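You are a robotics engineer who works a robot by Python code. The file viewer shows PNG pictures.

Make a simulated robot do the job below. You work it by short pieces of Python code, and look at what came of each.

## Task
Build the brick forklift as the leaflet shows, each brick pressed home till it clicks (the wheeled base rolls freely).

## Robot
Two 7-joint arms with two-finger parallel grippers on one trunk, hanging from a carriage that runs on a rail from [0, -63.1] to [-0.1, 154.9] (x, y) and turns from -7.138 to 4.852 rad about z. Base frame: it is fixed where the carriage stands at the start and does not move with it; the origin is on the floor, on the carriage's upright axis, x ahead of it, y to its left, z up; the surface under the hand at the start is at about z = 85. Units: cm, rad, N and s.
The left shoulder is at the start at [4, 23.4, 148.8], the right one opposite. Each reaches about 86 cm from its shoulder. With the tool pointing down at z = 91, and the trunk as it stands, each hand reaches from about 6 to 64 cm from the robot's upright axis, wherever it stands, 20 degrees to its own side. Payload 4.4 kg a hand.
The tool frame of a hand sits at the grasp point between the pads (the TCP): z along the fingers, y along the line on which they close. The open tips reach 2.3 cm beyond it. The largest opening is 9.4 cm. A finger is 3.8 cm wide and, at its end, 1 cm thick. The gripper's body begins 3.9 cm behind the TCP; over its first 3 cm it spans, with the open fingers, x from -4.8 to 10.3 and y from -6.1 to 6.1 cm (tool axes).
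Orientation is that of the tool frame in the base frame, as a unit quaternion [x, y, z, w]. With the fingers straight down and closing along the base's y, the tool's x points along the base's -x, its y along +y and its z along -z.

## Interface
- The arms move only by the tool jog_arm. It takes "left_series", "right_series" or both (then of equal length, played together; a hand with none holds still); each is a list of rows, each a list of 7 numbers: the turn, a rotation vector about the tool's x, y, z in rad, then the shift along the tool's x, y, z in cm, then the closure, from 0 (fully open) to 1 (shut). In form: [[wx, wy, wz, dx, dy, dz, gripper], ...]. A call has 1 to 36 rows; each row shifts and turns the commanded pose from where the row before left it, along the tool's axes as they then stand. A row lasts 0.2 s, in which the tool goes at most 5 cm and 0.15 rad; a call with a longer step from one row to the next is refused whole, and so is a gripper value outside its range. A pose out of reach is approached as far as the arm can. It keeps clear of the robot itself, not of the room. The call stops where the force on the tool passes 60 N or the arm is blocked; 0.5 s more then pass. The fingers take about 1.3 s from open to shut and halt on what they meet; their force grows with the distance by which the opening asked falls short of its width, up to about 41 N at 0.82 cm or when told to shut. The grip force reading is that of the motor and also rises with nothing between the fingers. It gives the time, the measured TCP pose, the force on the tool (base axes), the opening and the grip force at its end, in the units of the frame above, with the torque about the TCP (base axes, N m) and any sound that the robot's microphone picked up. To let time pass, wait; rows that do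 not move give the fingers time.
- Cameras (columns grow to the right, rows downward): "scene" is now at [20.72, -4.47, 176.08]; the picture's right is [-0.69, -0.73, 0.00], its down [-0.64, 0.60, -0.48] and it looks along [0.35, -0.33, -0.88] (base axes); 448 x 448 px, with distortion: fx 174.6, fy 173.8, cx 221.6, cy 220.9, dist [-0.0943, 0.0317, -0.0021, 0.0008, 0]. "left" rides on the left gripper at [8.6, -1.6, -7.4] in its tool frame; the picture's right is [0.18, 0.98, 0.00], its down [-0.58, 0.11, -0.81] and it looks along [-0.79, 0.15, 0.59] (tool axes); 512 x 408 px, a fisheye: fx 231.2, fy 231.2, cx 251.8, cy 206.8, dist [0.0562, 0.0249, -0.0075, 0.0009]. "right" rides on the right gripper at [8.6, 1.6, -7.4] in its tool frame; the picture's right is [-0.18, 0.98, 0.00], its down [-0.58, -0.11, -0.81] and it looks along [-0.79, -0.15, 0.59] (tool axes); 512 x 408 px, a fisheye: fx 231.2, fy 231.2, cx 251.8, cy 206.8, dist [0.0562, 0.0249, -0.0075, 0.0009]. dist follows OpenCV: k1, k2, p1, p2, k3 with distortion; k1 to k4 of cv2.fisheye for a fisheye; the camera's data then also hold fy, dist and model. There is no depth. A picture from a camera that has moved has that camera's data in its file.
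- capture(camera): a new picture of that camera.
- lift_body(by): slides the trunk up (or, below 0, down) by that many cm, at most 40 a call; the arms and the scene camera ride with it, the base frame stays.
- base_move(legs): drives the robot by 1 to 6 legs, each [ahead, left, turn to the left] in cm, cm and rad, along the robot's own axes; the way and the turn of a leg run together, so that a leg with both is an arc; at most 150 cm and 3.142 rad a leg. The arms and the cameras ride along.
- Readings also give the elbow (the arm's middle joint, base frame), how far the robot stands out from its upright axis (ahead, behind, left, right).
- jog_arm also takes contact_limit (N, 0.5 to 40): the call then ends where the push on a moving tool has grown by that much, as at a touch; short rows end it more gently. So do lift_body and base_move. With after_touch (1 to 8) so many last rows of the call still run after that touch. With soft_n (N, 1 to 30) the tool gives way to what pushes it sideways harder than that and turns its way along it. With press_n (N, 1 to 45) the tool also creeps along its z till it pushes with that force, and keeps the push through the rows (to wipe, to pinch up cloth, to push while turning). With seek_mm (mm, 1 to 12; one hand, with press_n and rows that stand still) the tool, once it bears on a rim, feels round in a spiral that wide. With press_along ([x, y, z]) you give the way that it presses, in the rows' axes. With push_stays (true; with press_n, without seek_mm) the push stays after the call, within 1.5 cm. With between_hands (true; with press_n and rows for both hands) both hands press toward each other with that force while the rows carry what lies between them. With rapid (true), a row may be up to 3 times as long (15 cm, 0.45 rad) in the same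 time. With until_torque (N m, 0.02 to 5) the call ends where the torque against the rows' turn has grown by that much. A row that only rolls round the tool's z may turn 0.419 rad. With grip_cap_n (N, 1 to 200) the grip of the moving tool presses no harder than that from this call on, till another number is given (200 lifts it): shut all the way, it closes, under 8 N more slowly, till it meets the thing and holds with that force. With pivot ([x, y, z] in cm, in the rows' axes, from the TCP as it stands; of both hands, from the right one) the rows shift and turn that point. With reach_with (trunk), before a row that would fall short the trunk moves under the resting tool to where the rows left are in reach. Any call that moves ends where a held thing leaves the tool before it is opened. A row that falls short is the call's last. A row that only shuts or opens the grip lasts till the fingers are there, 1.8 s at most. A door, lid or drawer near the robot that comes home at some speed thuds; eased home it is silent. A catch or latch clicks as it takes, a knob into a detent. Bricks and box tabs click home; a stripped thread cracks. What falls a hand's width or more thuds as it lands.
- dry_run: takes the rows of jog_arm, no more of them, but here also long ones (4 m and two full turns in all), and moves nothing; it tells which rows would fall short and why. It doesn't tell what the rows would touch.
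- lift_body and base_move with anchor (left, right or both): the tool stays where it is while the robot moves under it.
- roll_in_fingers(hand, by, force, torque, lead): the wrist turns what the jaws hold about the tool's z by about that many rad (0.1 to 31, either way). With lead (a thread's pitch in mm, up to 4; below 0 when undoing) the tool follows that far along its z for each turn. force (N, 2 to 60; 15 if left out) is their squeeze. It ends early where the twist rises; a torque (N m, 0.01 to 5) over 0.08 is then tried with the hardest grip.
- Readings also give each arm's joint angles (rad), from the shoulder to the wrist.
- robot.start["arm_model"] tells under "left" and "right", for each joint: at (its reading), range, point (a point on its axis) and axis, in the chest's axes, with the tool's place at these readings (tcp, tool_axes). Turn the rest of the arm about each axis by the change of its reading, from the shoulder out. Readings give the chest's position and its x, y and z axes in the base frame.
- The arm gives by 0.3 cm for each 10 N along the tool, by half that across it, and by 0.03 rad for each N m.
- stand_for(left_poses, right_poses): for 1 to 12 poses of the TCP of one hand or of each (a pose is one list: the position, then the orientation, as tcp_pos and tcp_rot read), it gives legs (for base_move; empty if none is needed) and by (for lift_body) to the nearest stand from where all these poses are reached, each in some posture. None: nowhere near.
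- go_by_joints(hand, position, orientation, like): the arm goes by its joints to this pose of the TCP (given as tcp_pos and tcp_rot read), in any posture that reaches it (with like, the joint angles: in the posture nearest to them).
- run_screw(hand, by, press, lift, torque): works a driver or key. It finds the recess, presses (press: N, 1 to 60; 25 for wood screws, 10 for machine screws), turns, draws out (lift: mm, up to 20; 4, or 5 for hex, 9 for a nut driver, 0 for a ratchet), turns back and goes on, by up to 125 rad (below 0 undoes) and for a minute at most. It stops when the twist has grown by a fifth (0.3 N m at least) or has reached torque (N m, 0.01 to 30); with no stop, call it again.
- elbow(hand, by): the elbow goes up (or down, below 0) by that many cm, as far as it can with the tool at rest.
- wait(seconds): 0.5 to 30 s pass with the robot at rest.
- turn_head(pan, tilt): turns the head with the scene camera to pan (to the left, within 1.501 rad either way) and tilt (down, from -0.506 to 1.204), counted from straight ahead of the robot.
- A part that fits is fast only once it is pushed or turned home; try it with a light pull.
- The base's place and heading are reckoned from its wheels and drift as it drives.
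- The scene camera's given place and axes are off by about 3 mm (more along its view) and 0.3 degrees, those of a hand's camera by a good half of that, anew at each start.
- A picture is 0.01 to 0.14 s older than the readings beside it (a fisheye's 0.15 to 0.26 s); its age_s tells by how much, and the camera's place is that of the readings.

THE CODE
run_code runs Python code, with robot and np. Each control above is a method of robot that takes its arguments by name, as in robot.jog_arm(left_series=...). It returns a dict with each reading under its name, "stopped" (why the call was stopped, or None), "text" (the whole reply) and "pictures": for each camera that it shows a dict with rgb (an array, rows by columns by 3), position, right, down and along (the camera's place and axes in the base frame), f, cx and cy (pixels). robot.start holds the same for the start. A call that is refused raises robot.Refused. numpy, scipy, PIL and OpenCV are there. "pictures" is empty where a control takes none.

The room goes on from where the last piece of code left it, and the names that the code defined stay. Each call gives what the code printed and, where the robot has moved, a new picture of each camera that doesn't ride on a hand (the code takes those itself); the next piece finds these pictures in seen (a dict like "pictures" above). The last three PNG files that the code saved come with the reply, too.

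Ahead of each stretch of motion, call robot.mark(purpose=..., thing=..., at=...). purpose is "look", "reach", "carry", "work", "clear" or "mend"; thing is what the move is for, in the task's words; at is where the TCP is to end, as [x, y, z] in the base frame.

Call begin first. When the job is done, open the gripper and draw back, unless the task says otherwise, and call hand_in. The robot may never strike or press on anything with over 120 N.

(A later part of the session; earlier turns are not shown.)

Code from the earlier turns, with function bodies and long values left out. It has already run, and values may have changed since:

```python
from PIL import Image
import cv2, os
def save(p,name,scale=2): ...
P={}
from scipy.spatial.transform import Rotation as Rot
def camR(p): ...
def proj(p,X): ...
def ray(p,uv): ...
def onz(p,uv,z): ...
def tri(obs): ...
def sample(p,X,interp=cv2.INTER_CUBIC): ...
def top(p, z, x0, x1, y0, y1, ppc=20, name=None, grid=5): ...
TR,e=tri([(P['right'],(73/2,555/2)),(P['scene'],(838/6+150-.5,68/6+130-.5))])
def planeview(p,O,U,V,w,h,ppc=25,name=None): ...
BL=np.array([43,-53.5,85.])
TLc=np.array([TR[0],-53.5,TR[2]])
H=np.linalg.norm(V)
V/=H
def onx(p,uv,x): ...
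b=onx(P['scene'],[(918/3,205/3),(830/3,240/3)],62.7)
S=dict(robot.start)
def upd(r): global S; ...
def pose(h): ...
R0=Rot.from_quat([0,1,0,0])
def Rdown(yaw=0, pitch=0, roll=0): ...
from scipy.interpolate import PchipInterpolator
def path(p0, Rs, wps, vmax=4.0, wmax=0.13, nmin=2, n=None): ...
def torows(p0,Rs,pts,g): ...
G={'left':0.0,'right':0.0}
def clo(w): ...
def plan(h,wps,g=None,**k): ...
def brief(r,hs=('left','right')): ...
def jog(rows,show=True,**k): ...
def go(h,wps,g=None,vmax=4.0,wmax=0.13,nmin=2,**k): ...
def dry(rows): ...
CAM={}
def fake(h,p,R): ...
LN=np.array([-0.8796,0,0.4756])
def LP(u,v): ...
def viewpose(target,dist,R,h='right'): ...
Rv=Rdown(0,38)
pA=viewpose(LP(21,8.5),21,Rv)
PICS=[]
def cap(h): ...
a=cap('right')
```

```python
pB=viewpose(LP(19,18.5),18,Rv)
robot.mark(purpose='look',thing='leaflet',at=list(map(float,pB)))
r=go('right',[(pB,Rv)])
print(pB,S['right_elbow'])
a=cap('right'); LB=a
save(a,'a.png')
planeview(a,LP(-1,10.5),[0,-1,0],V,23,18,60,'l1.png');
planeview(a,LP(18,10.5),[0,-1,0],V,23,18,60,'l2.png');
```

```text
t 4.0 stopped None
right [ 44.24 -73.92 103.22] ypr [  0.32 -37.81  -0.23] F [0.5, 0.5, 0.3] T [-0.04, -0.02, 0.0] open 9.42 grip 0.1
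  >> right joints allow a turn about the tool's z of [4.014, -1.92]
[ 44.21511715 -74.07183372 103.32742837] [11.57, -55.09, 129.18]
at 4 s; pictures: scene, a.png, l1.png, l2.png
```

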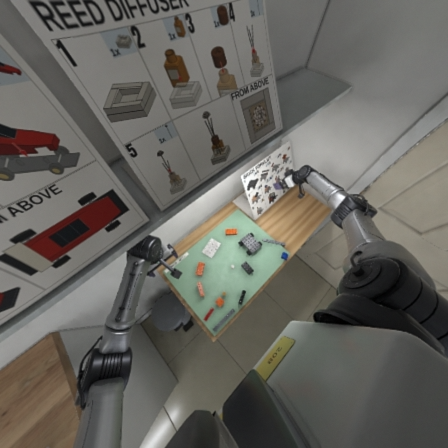

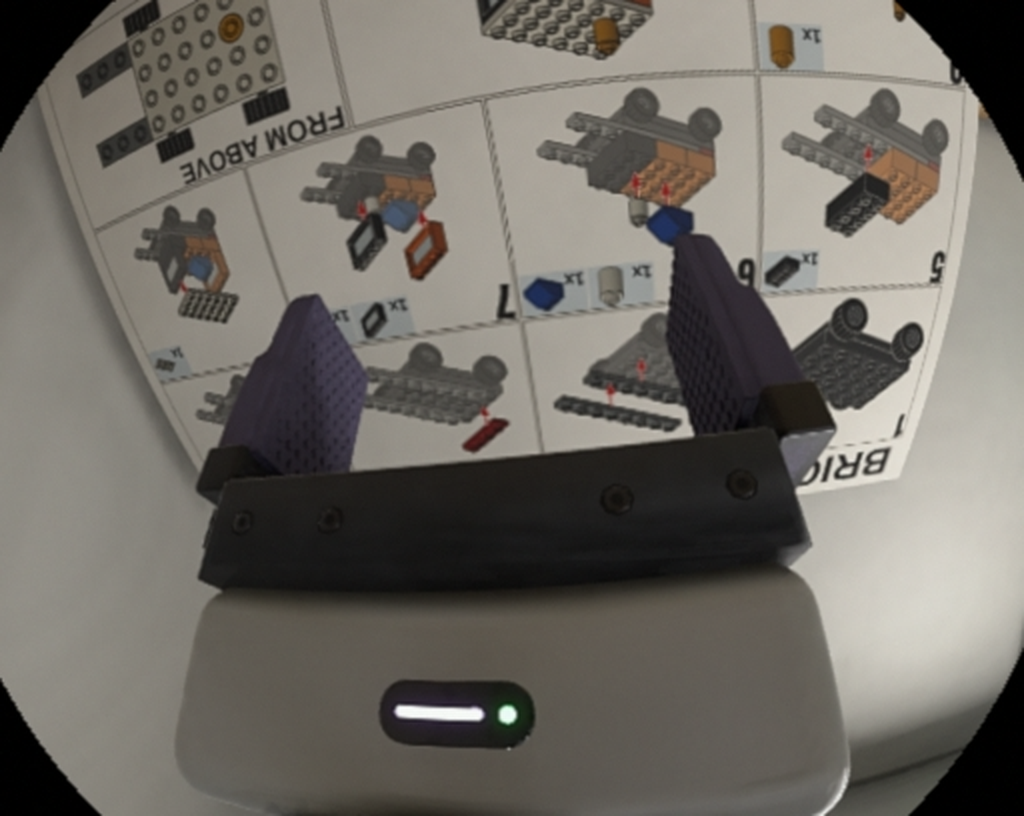

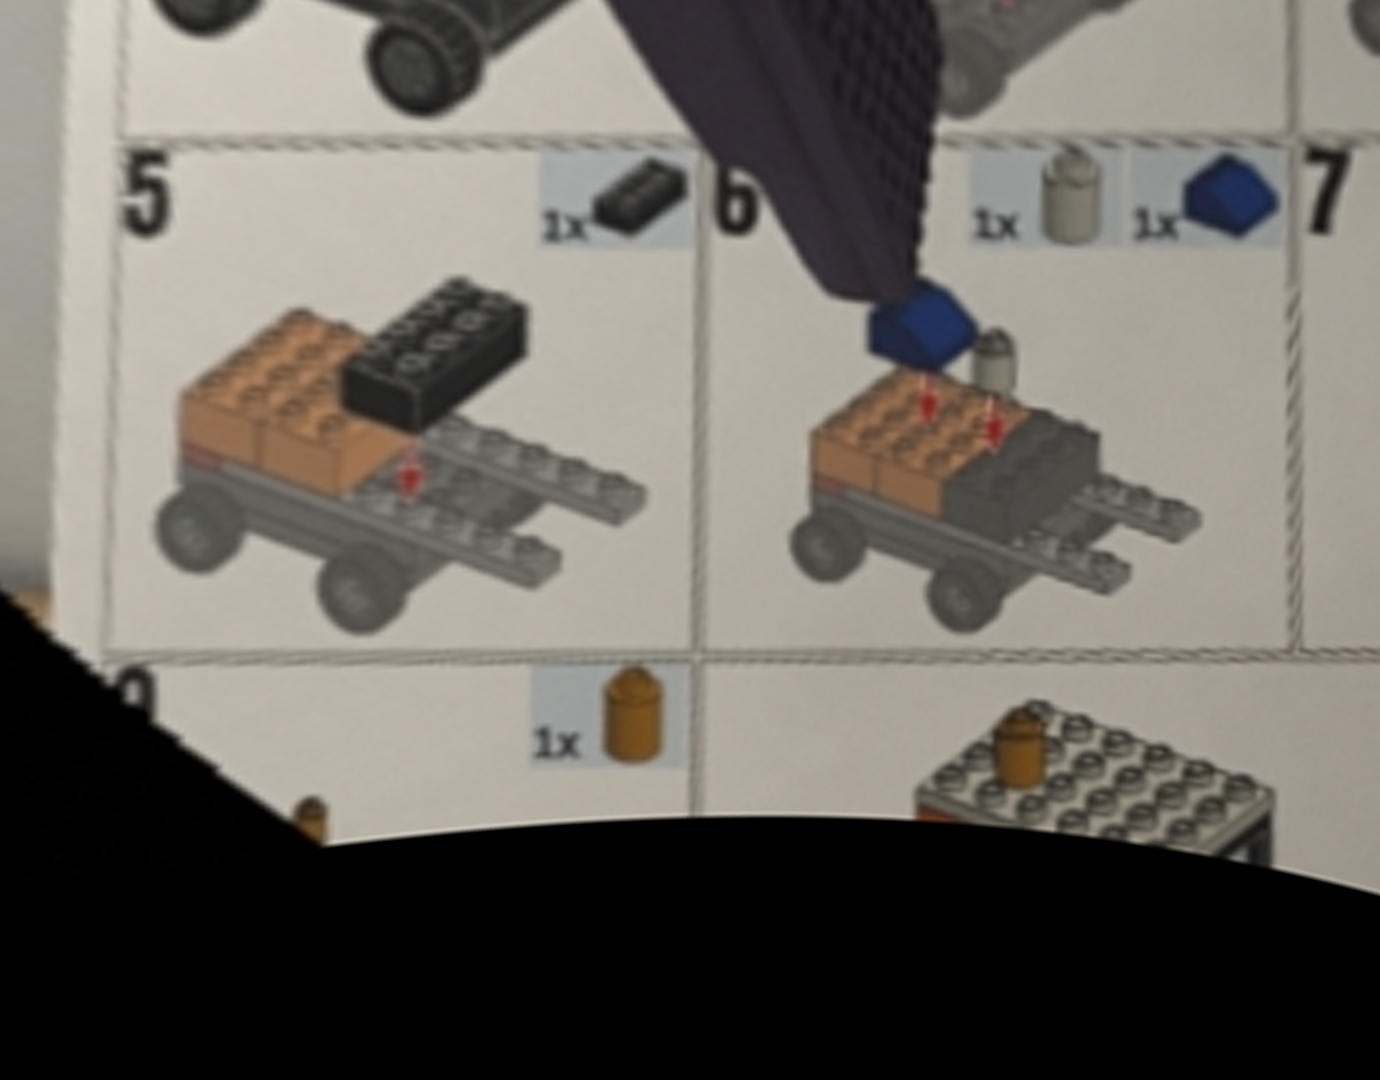

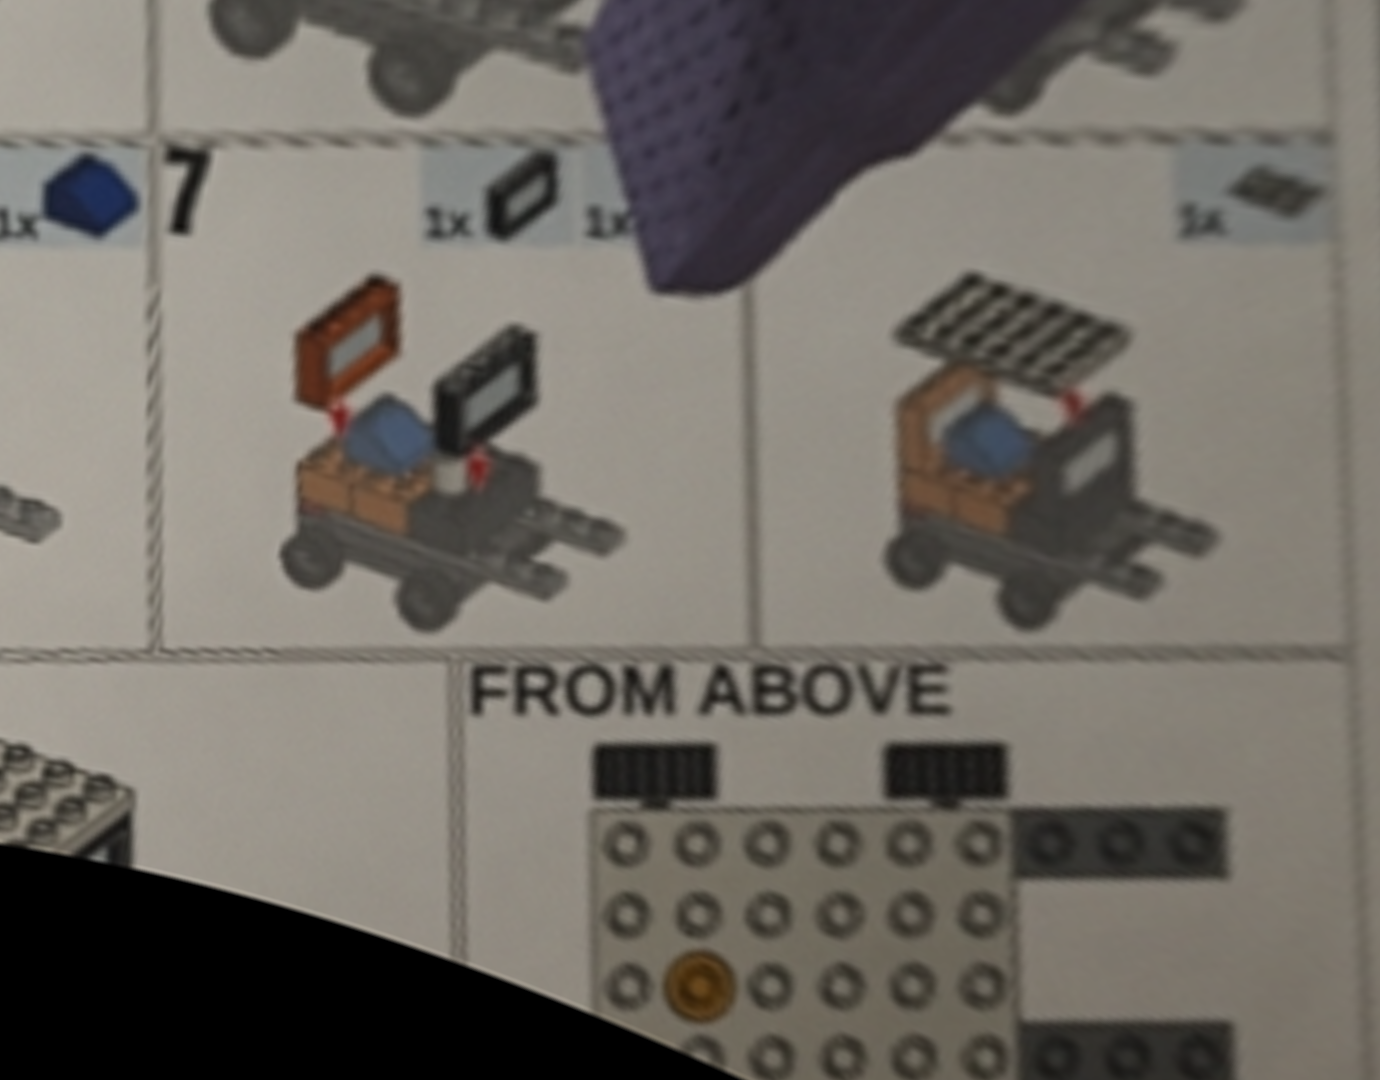

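```python
def capn(h,n=4):
    ps=[robot.capture(camera=h) for i in range(n)]
    upd(ps[-1]); p=dict(ps[-1]['pictures'][h])
    f=np.mean([q['pictures'][h]['rgb'].astype(np.float32) for q in ps],0)
    p['rgb']=np.clip(f+.5,0,255).astype(np.uint8); p['f32']=f
    if h!='scene':
        p['tcp']=pose(h); p['hand']=h; p['open']=S[h+'_opening']
    p['var']=float(np.std(ps[0]['pictures'][h]['rgb'].astype(float)-ps[-1]['pictures'][h]['rgb']))
    p['poss']=[q['pictures'][h]['position'] for q in ps]
    PICS.append(p); return p
a=capn('right',6); print(a['var'],a['poss'],S['clock'])
def enh(im,g=0.6,sh=1.0,sig=6):
    f=im.astype(np.float32)/255
    f=f+sh*(f-cv2.GaussianBlur(f,(0,0),sig))
    f=np.clip(f/np.percentile(f,99.7),0,1)**g
    return (f*255).astype(np.uint8)
Image.fromarray(enh(planeview(a,LP(11,12.5),[0,-1,0],V,10,9,130),sig=12)).save('l1.png')
Image.fromarray(enh(planeview(a,LP(21.5,14),[0,-1,0],V,8,7.5,150),sig=14)).save('l2.png')
```

```text
1.1362262217023937 [array([ 32.92, -72.45, 103.83]), array([ 32.92, -72.45, 103.83]), array([ 32.92, -72.45, 103.83]), array([ 32.92, -72.45, 103.83]), array([ 32.92, -72.45, 103.83]), array([ 32.92, -72.45, 103.83])] 4.0
at 4 s; pictures: l1.png, l2.png
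```

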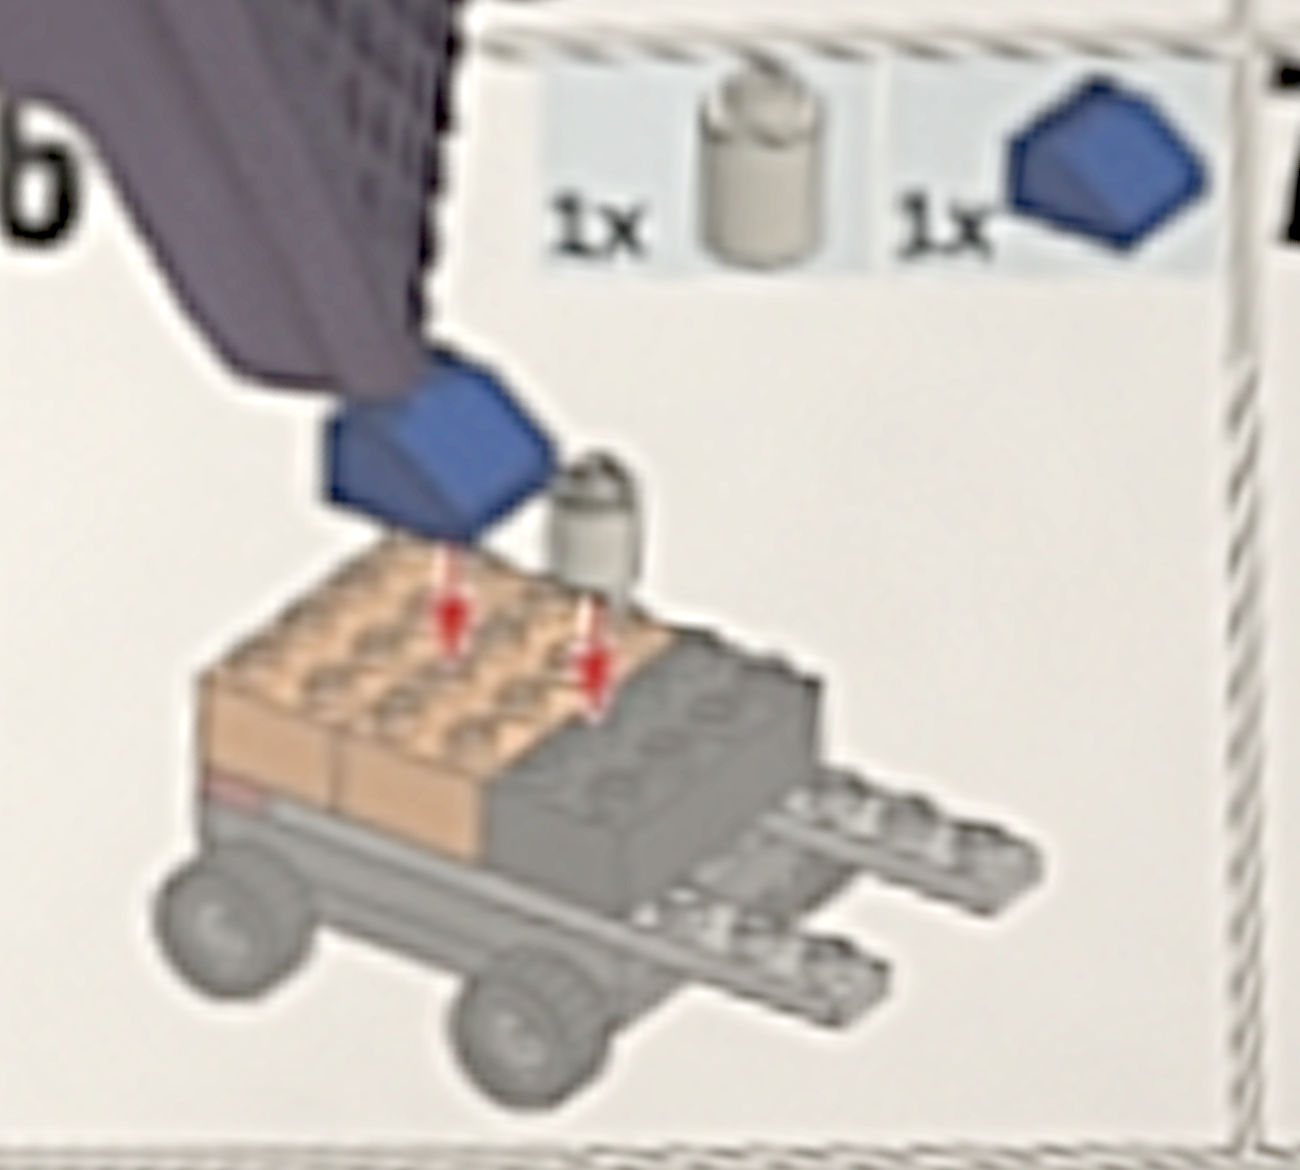

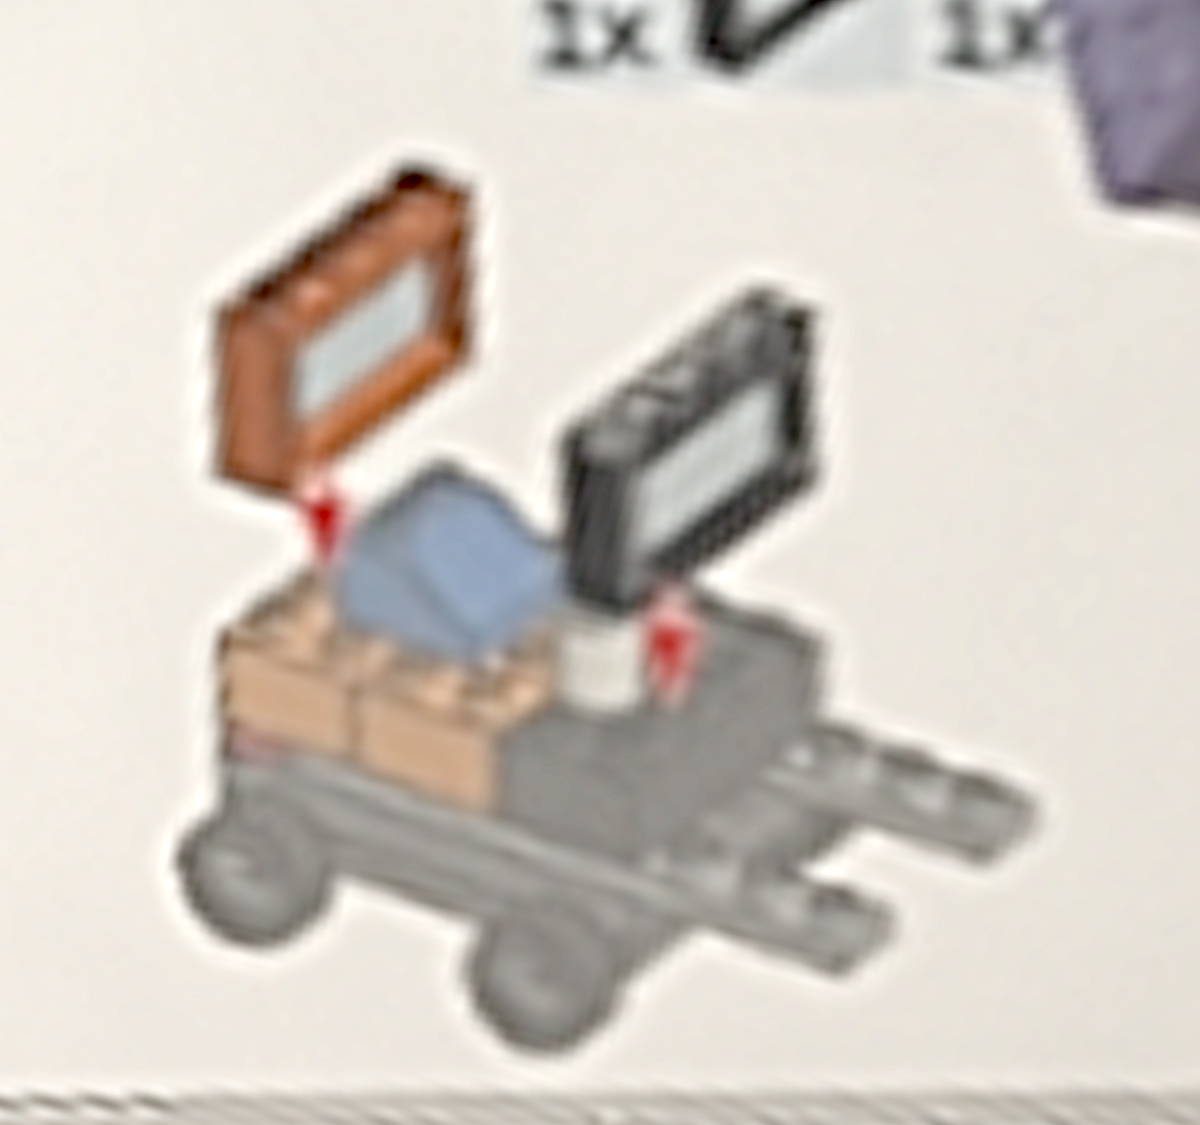

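```python
def P7(p,R): return list(map(float,p))+list(map(float,R.as_quat()))
Lp=[P7((18,-3,87.5),Rdown(-90)),P7((24.5,.3,87.5),Rdown(10)),P7((44,-11,88),Rdown(-142)),P7((48,-37.5,88),Rdown(-42)),P7((17.7,-48.3,88),Rdown(-80)),
    P7((19,-16.5,90),Rdown(-155)),P7((36,-44,91),Rdown(-90)),P7((36,-44,104),Rdown(-90)),P7((48.5,-23,87.5),Rdown(-75))]
Rp=[P7((36,-50,90),Rdown(90,45)),P7((27,-50,87.5),Rdown(35)),P7((36,-40,90),Rdown(90))]
r=robot.stand_for(left_poses=Lp,right_poses=Rp); print(r['text'])
r=robot.stand_for(left_poses=Lp[4:5]); print(r['text'])
r=robot.stand_for(left_poses=Lp[6:8]); print(r['text'])
AM=robot.start['arm_model']
def fk(h,q):
    m=AM[h]; R=Rot.identity(); t=np.zeros(3); pts=[]
    for i in range(7):
        pt=R.apply(m['point'][i])+t; ax=R.apply(m['axis'][i]); pts.append(pt)
        D=Rot.from_rotvec(ax/np.linalg.norm(ax)*(q[i]-m['at'][i])); t=D.apply(t-pt)+pt; R=D*R
    return R.apply(m['tcp'])+t, R*Rot.from_matrix(np.array(m['tool_axes']).T), np.array(pts)
print(fk('right',S['right_joint angles'])[0]+S['chest position'],S['right_tcp_pos'],S['chest position'],S['stands out'])
for h in AM:
    pt=np.array(AM[h]['point']); print(np.linalg.norm(pt[3]-pt[1]),np.linalg.norm(pt[5]-pt[3]))
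sc=capn('scene',8); SC0=sc
im=top(sc,86,12,58,-60,8,20,None); Image.fromarray(enh(im,0.8,1.2,14)).save('t1.png')
```

```text
legs: [[0.01, -29.95, 0.0]]
by: -20.0
legs: [[0.01, -29.95, 0.0]]
by: -10.0
legs: [[0.01, -22.45, 0.0]]
by: -30.0
[ 44.07210909 -74.02441277 103.32203762] [44.24, -73.92, 103.22] [-0.12, -0.01, 148.93] [52.8, 9.4, 33.4, 80.1]
37.57856170744165 32.69591105933585
37.58881482568984 32.69808862915385
at 4 s; pictures: scene, t1.png
```

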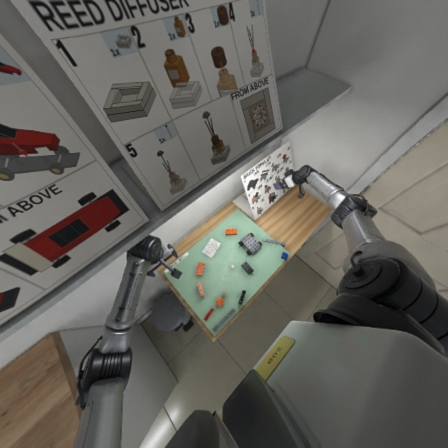

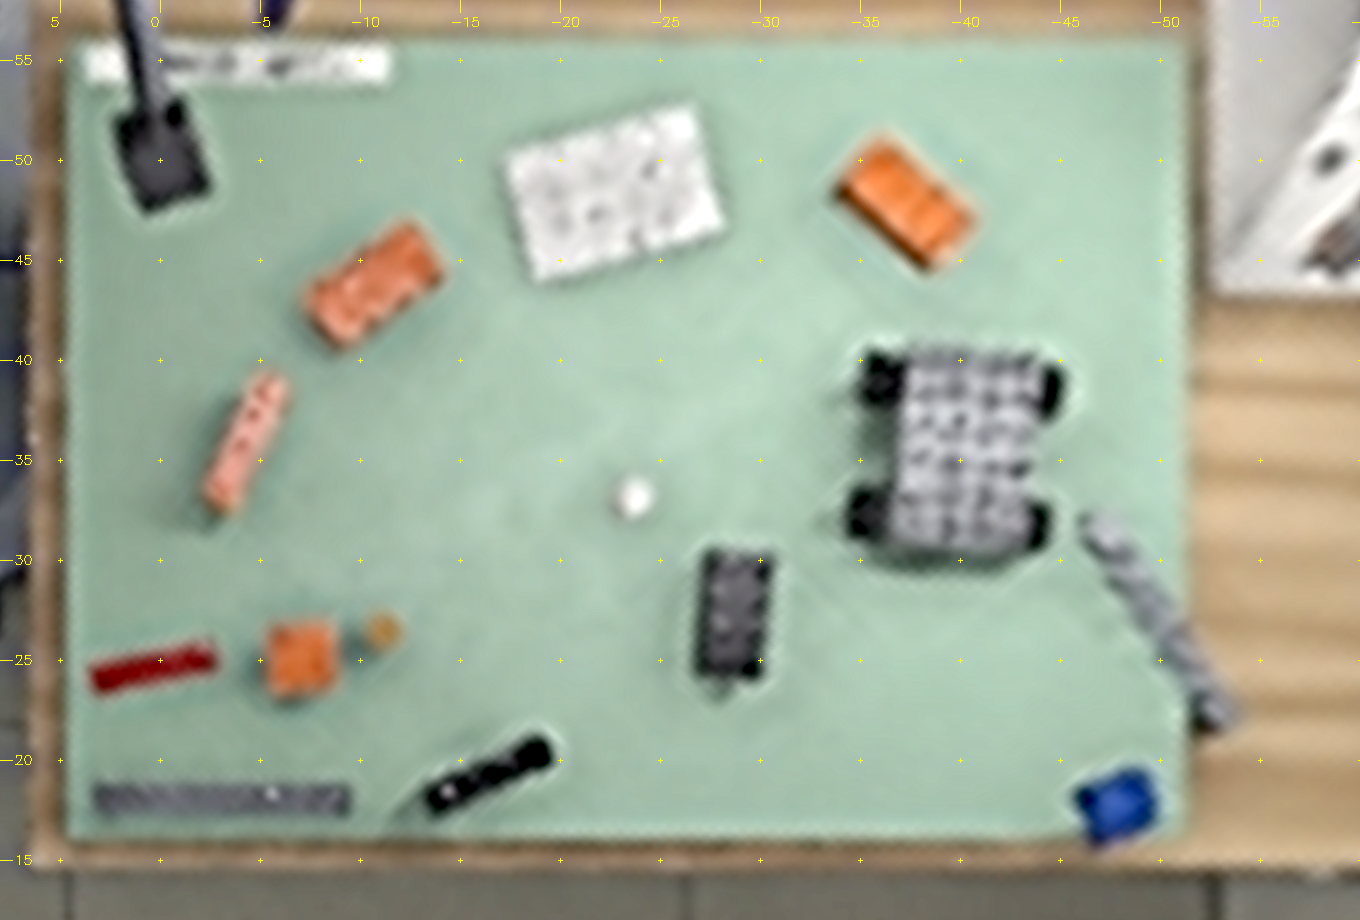

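```python
from scipy.optimize import least_squares
def ik(h,p,R,stand,q0,wmid=0.02):
    y,hd,z=stand; C=Rot.from_euler('z',hd,degrees=True); c=np.array([0,y,z])
    pl=C.inv().apply(np.array(p)-c); Rl=C.inv()*R
    rg=np.array(AM[h]['range']); mid=rg.mean(1); half=(rg[:,1]-rg[:,0])/2
    def f(q):
        a,b,_=fk(h,q); return np.r_[(a-pl),20*(Rl.inv()*b).as_rotvec(),wmid*10*((q-mid)/half)**3]
    s=least_squares(f,np.clip(q0,rg[:,0]+.01,rg[:,1]-.01),bounds=(rg[:,0],rg[:,1]),max_nfev=60)
    a,b,pts=fk(h,s.x)
    return s.x,np.linalg.norm(s.fun[:6]),np.min(np.minimum(s.x-rg[:,0],rg[:,1]-s.x)),C.apply(pts[3])+c,pts[3]
for stand in [(-30,0,129),(-24,-25,139),(-28,-20,137),(-22,-35,139)]:
    print(stand)
    for h,L in (('left',Lp),('right',Rp)):
        for x in L:
            q,e,m,el,ell=ik(h,x[:3],Rot.from_quat(x[3:]),stand,np.array(AM[h]['at']))
            print('  ',h,x[:3],'err %.2f marg %.2f'%(e,m),np.round(q,2),np.round(el),np.round(ell))
```

```text
(-30, 0, 129)
   left [18.0, -3.0, 87.5] err 0.00 marg 0.04 [ 0.29  1.19 -1.33  2.48  0.53 -1.36 -0.23] [  9.  27. 113.] [  9.  57. -16.]
   left [24.5, 0.3, 87.5] err 0.00 marg 0.17 [ 0.38  1.23 -1.23  2.34  0.74 -1.29  1.35] [ 11.  28. 115.] [ 11.  58. -14.]
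   left [44.0, -11.0, 88.0] err 0.00 marg 0.66 [ 1.02  0.75 -1.58  1.85  1.07 -1.32 -1.31] [ 29.  17. 114.] [ 29.  47. -15.]
   left [48.0, -37.5, 88.0] err 0.00 marg 0.46 [ 1.11  0.06 -1.65  1.32  1.14 -1.37  0.59] [ 38.  -8. 112.] [ 38.  22. -17.]
   left [17.7, -48.3, 88.0] err 0.00 marg 0.17 [ 0.84 -0.23 -1.83  1.72  0.86 -1.63  0.63] [ 30. -18. 104.] [ 30.  12. -25.]
   left [19.0, -16.5, 90.0] err 0.00 marg 0.03 [ 0.85  0.7  -1.86  2.48  0.64 -1.59 -0.85] [ 26.  15. 108.] [ 26.  45. -21.]
   left [36.0, -44.0, 91.0] err 0.00 marg 0.34 [ 1.14 -0.06 -1.75  1.58  1.13 -1.44  0.14] [ 38. -12. 113.] [ 38.  18. -16.]
   left [36.0, -44.0, 104.0] err 0.00 marg 0.33 [ 1.5  -0.07 -1.75  1.74  1.47 -1.41  0.25] [ 41. -12. 126.] [41. 18. -3.]
   left [48.5, -23.0, 87.5] err 0.00 marg 0.67 [ 1.1   0.41 -1.63  1.58  1.12 -1.34 -0.07] [ 36.   6. 113.] [ 36.  36. -16.]
   right [36.0, -50.0, 90.0] err 0.00 marg 0.50 [ 0.32  1.   -0.88  2.01  1.52 -0.89 -1.01] [ 13. -84. 108.] [ 13. -54. -21.]
   right [27.0, -50.0, 87.5] err 0.00 marg 0.21 [ 0.75  0.92 -1.59  2.31  0.75 -1.43  0.84] [ 21. -81. 111.] [ 21. -51. -18.]
   right [36.0, -40.0, 90.0] err 0.00 marg 0.45 [ 1.09  0.59 -1.73  2.06  1.01 -1.4  -0.02] [ 33. -72. 113.] [ 33. -42. -16.]
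(-24, -25, 139)
   left [18.0, -3.0, 87.5] err 0.00 marg 0.25 [-0.11  1.09 -1.32  2.27  0.12 -1.18  0.28] [ 26.  25. 119.] [  2.  55. -20.]
   left [24.5, 0.3, 87.5] err 0.00 marg 0.30 [-0.18  1.2  -1.1   2.21  0.3  -1.04  1.85] [ 26.  27. 123.] [  3.  57. -16.]
   left [44.0, -11.0, 88.0] err 0.00 marg 0.64 [ 0.5   0.98 -1.29  1.87  0.81 -1.16 -1.08] [ 37.  17. 119.] [ 16.  53. -20.]
   left [48.0, -37.5, 88.0] err 0.00 marg 0.74 [ 0.87  0.35 -1.49  1.33  0.95 -1.27  0.75] [ 43.  -7. 116.] [ 32.  33. -23.]
   left [17.7, -48.3, 88.0] err 0.00 marg 0.33 [ 0.67 -0.07 -1.68  1.47  0.67 -1.48  0.68] [ 32. -19. 110.] [ 27.  18. -29.]
   left [19.0, -16.5, 90.0] err 0.00 marg 0.24 [ 0.24  0.76 -1.5   2.27  0.29 -1.53 -0.76] [ 30.  14. 111.] [ 11.  47. -28.]
   left [36.0, -44.0, 91.0] err 0.00 marg 0.60 [ 0.91  0.19 -1.64  1.5   0.93 -1.35  0.27] [ 42. -13. 116.] [ 33.  28. -23.]
   left [36.0, -44.0, 104.0] err 0.00 marg 0.62 [ 1.27  0.23 -1.76  1.77  1.22 -1.38  0.47] [ 48. -14. 127.] [ 39.  29. -12.]
   left [48.5, -23.0, 87.5] err 0.00 marg 0.70 [ 0.61  0.67 -1.23  1.61  0.83 -1.31  0.04] [ 39.   7. 114.] [ 23.  44. -25.]
   right [36.0, -50.0, 90.0] err 0.00 marg 0.86 [ 0.62  0.5  -1.13  1.36  1.61 -1.15 -1.52] [  6. -70. 112.] [ 25. -39. -27.]
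   right [27.0, -50.0, 87.5] err 0.00 marg 0.68 [ 0.7   0.59 -1.54  1.8   0.75 -1.32  0.26] [  5. -72. 114.] [ 25. -42. -25.]
   right [36.0, -40.0, 90.0] err 0.00 marg 0.65 [ 0.88  0.26 -1.64  1.57  0.88 -1.36 -0.59] [ 17. -65. 115.] [ 32. -30. -24.]
(-28, -20, 137)
   left [18.0, -3.0, 87.5] err 0.00 marg 0.20 [-0.1   1.2  -1.31  2.31  0.16 -1.12  0.18] [ 23.  25. 121.] [  3.  57. -16.]
   left [24.5, 0.3, 87.5] err 0.00 marg 0.28 [-0.11  1.3  -1.13  2.24  0.37 -0.99  1.76] [ 24.  26. 124.] [  4.  59. -13.]
   left [44.0, -11.0, 88.0] err 0.00 marg 0.62 [ 0.56  1.01 -1.31  1.89  0.86 -1.18 -1.17] [ 34.  17. 118.] [ 17.  54. -19.]
   left [48.0, -37.5, 88.0] err 0.00 marg 0.71 [ 0.9   0.37 -1.52  1.41  0.97 -1.3   0.73] [ 42.  -7. 115.] [ 32.  34. -22.]
   left [17.7, -48.3, 88.0] err 0.00 marg 0.37 [ 0.71 -0.03 -1.75  1.62  0.7  -1.52  0.72] [ 33. -20. 108.] [ 28.  19. -29.]
   left [19.0, -16.5, 90.0] err 0.00 marg 0.16 [ 0.24  0.85 -1.49  2.35  0.3  -1.52 -0.85] [ 27.  15. 111.] [ 11.  50. -26.]
   left [36.0, -44.0, 91.0] err 0.00 marg 0.62 [ 0.96  0.22 -1.69  1.61  0.95 -1.37  0.27] [ 42. -13. 115.] [ 34.  29. -22.]
   left [36.0, -44.0, 104.0] err 0.00 marg 0.62 [ 1.32  0.24 -1.79  1.86  1.25 -1.39  0.46] [ 47. -14. 127.] [ 40.  29. -10.]
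   left [48.5, -23.0, 87.5] err 0.00 marg 0.76 [ 0.78  0.71 -1.44  1.66  0.93 -1.25  0.05] [ 40.   6. 116.] [ 26.  46. -21.]
   right [36.0, -50.0, 90.0] err 0.00 marg 0.93 [ 0.57  0.57 -1.11  1.54  1.55 -1.08 -1.34] [  7. -75. 110.] [ 23. -41. -27.]
   right [27.0, -50.0, 87.5] err 0.00 marg 0.60 [ 0.73  0.6  -1.59  1.91  0.74 -1.36  0.45] [ 10. -76. 113.] [ 26. -42. -24.]
   right [36.0, -40.0, 90.0] err 0.00 marg 0.63 [ 0.92  0.27 -1.68  1.66  0.91 -1.38 -0.42] [ 21. -68. 114.] [ 33. -30. -23.]
(-22, -35, 139)
   left [18.0, -3.0, 87.5] err 0.00 marg 0.24 [-0.18  1.07 -1.37  2.27  0.   -1.19  0.51] [ 32.  22. 119.] [  1.  55. -20.]
   left [24.5, 0.3, 87.5] err 0.00 marg 0.28 [-0.31  1.21 -1.1   2.23  0.16 -1.02  2.11] [ 33.  25. 123.] [  0.  57. -16.]
   left [44.0, -11.0, 88.0] err 0.00 marg 0.56 [ 0.33  1.1  -1.19  1.95  0.77 -1.1  -0.93] [ 41.  17. 121.] [ 11.  56. -18.]
   left [48.0, -37.5, 88.0] err 0.00 marg 0.69 [ 0.75  0.49 -1.32  1.44  0.88 -1.32  0.82] [ 45.  -7. 114.] [ 28.  38. -25.]
   left [17.7, -48.3, 88.0] err 0.00 marg 0.41 [ 0.72  0.01 -1.68  1.5   0.72 -1.44  0.82] [ 35. -21. 111.] [ 29.  21. -28.]
   left [19.0, -16.5, 90.0] err 0.00 marg 0.22 [ 0.16  0.78 -1.46  2.29  0.23 -1.53 -0.61] [ 35.  12. 111.] [  9.  48. -28.]
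   left [36.0, -44.0, 91.0] err 0.00 marg 0.67 [ 0.91  0.33 -1.62  1.58  0.93 -1.34  0.39] [ 45. -14. 117.] [ 33.  33. -22.]
   left [36.0, -44.0, 104.0] err 0.00 marg 0.63 [ 1.26  0.37 -1.75  1.85  1.21 -1.38  0.58] [ 51. -16. 128.] [ 38.  34. -11.]
   left [48.5, -23.0, 87.5] err 0.00 marg 0.79 [ 0.6   0.83 -1.29  1.71  0.87 -1.21  0.22] [ 45.   7. 117.] [ 20.  49. -22.]
   right [36.0, -50.0, 90.0] err 0.00 marg 0.72 [ 0.73  0.31 -1.23  1.15  1.65 -1.23 -1.64] [  5. -65. 113.] [ 29. -32. -26.]
   right [27.0, -50.0, 87.5] err 0.00 marg 0.68 [ 0.77  0.45 -1.57  1.67  0.8  -1.32  0.1 ] [  2. -69. 114.] [ 28. -37. -25.]
   right [36.0, -40.0, 90.0] err 0.00 marg 0.52 [ 0.88  0.12 -1.64  1.45  0.89 -1.36 -0.76] [ 13. -61. 115.] [ 33. -25. -24.]
at 4 s; pictures: none, as the robot has not moved
```

```python
print(onx(P['left'],[(855/2,790/2)],62.9),onx(P['right'],[(115/2,735/2)],62.9))
for stand in [(-26,-22,149),(-26,-22,142)]:
    print(stand)
    for h,L in (('left',Lp),('right',Rp+[P7(*pose('right'))])):
        for x in L:
            q,e,m,el,ell=ik(h,x[:3],Rot.from_quat(x[3:]),stand,np.array(AM[h]['at']))
            print('  ',h,x[:3],'err %.2f marg %.2f'%(e,m),np.round(q,2),np.round(el),np.round(ell))
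# how close to the trunk may the left hand come (at the present height)?
for z in (90,97):
    dry({'left':plan('left',[((25,15,z+6),Rdown(-60)),((14,16,z),Rdown(-133))],wmax=.14)})
```

```text
[[ 62.9        24.3584906 128.8644055]] [[ 62.9        -85.51651536 129.19628252]]
(-26, -22, 149)
   left [18.0, -3.0, 87.5] err 0.00 marg 0.60 [-0.13  0.95 -1.29  1.91  0.13 -0.96  0.15] [ 21.  22. 125.] [  2.  52. -24.]
   left [24.5, 0.3, 87.5] err 0.00 marg 0.66 [-0.18  1.01 -1.08  1.85  0.32 -0.88  1.66] [ 22.  23. 127.] [  2.  54. -22.]
   left [44.0, -11.0, 88.0] err 0.00 marg 0.98 [ 0.37  0.8  -1.2   1.53  0.74 -1.02 -1.29] [ 32.  13. 123.] [ 15.  48. -26.]
   left [48.0, -37.5, 88.0] err 0.00 marg 0.57 [ 0.68  0.17 -1.33  0.93  0.8  -1.12  0.49] [ 36. -12. 120.] [ 28.  27. -29.]
   left [17.7, -48.3, 88.0] err 0.00 marg 0.29 [ 0.39 -0.11 -1.51  1.16  0.4  -1.32  0.39] [ 23. -18. 115.] [ 18.  16. -34.]
   left [19.0, -16.5, 90.0] err 0.00 marg 0.56 [ 0.03  0.7  -1.32  1.95  0.2  -1.28 -1.01] [ 22.  14. 118.] [  6.  45. -31.]
   left [36.0, -44.0, 91.0] err 0.00 marg 0.51 [ 0.66  0.1  -1.48  1.2   0.71 -1.26  0.01] [ 34. -14. 119.] [ 27.  24. -30.]
   left [36.0, -44.0, 104.0] err 0.00 marg 0.61 [ 0.99  0.21 -1.69  1.6   0.98 -1.37  0.3 ] [ 43. -13. 128.] [ 35.  28. -21.]
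   left [48.5, -23.0, 87.5] err 0.00 marg 0.87 [ 0.5   0.5  -1.16  1.26  0.74 -1.13 -0.17] [ 35.   2. 120.] [ 22.  39. -29.]
   right [36.0, -50.0, 90.0] err 0.00 marg 0.75 [ 0.49  0.35 -1.03  1.03  1.56 -1.1  -1.76] [  8. -66. 118.] [ 22. -34. -31.]
   right [27.0, -50.0, 87.5] err 0.00 marg 0.80 [ 0.44  0.47 -1.34  1.5   0.57 -1.2   0.11] [  4. -68. 118.] [ 19. -38. -31.]
   right [36.0, -40.0, 90.0] err 0.00 marg 0.58 [ 0.62  0.18 -1.47  1.28  0.67 -1.25 -0.75] [ 14. -61. 119.] [ 26. -27. -30.]
   right [44.24, -73.92, 103.22] err 0.00 marg 1.07 [ 0.51  0.67 -0.81  1.43  0.72 -0.76  0.17] [  2. -75. 123.] [ 21. -45. -26.]
(-26, -22, 142)
   left [18.0, -3.0, 87.5] err 0.00 marg 0.35 [-0.11  1.07 -1.31  2.16  0.14 -1.09  0.19] [ 23.  24. 122.] [  3.  55. -20.]
   left [24.5, 0.3, 87.5] err 0.00 marg 0.42 [-0.16  1.16 -1.1   2.1   0.33 -0.97  1.75] [ 24.  26. 124.] [  3.  57. -18.]
   left [44.0, -11.0, 88.0] err 0.00 marg 0.75 [ 0.47  0.93 -1.26  1.76  0.8  -1.13 -1.18] [ 34.  16. 120.] [ 16.  52. -22.]
   left [48.0, -37.5, 88.0] err 0.00 marg 0.70 [ 0.8   0.3  -1.45  1.23  0.9  -1.24  0.66] [ 40.  -8. 117.] [ 31.  31. -25.]
   left [17.7, -48.3, 88.0] err 0.00 marg 0.34 [ 0.55 -0.06 -1.63  1.43  0.56 -1.46  0.57] [ 28. -18. 110.] [ 23.  18. -32.]
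   left [19.0, -16.5, 90.0] err 0.00 marg 0.33 [ 0.14  0.77 -1.41  2.19  0.25 -1.44 -0.9 ] [ 26.  15. 113.] [  9.  47. -29.]
   left [36.0, -44.0, 91.0] err 0.00 marg 0.58 [ 0.83  0.18 -1.6   1.44  0.85 -1.34  0.18] [ 39. -13. 117.] [ 31.  27. -25.]
   left [36.0, -44.0, 104.0] err 0.00 marg 0.62 [ 1.18  0.22 -1.76  1.75  1.14 -1.39  0.41] [ 46. -14. 127.] [ 38.  29. -15.]
   left [48.5, -23.0, 87.5] err 0.00 marg 0.78 [ 0.63  0.63 -1.3   1.51  0.83 -1.23 -0.02] [ 38.   5. 117.] [ 24.  43. -25.]
   right [36.0, -50.0, 90.0] err 0.00 marg 0.89 [ 0.54  0.49 -1.09  1.33  1.57 -1.11 -1.53] [  7. -70. 113.] [ 23. -39. -29.]
   right [27.0, -50.0, 87.5] err 0.00 marg 0.71 [ 0.6   0.57 -1.48  1.74  0.67 -1.3   0.27] [  6. -73. 115.] [ 23. -41. -27.]
   right [36.0, -40.0, 90.0] err 0.00 marg 0.65 [ 0.79  0.25 -1.6   1.52  0.81 -1.34 -0.58] [ 17. -65. 116.] [ 30. -30. -26.]
   right [44.24, -73.92, 103.22] err 0.00 marg 0.91 [ 0.58  0.76 -0.83  1.61  0.75 -0.89  0.26] [  2. -78. 119.] [ 21. -48. -23.]
every row is in reach
every row is in reach
at 4 s; pictures: scene
```

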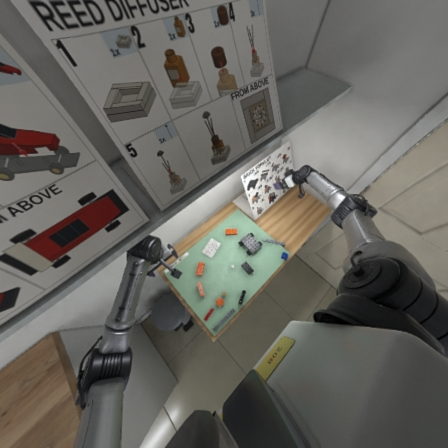

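```python
robot.mark(purpose='reach',thing='wheeled base',at=[33.,-40.,101.])
r=go('left',[((35.8,-0.6,101),Rdown(18))])
LV0=capn('left',2)
r=upd(robot.base_move(legs=[[0,-26,0],[0,0,float(np.radians(-22))]],anchor='right'))
brief(r); print(S['robot x, y, heading'],S['chest position'],S['right_elbow'],S['left_elbow'])
a=capn('left',3); LV1=a; save(a,'a.png'); save(LV0,'b.png')
```

```text
t 5.6 stopped None
left [ 35.75  -0.54 101.04] ypr [18.06 -0.17  0.32] F [-0.5, -0.6, -0.3] T [0.01, -0.03, 0.01] open 9.4 grip 0.0
  >> left joints allow a turn about the tool's z of [5.236, -2.094]
t 14.7 stopped None
left [ 32.96 -39.82 100.98] ypr [-4.01  0.01  0.34] F [0.0, -0.1, -0.3] T [-0.01, -0.03, -0.02] open 9.4 grip 0.0
right [ 44.22 -74.2  103.2 ] ypr [ -0.09 -37.81  -0.09] F [-0.6, 1.0, 1.4] T [-0.03, -0.04, 0.0] open 9.42 grip 0.1
[0.09, -25.92, -0.381] [0.06, -25.86, 148.83] [1.94, -73.77, 121.26] [31.34, -7.32, 116.03]
at 15 s; pictures: scene, a.png, b.png
```

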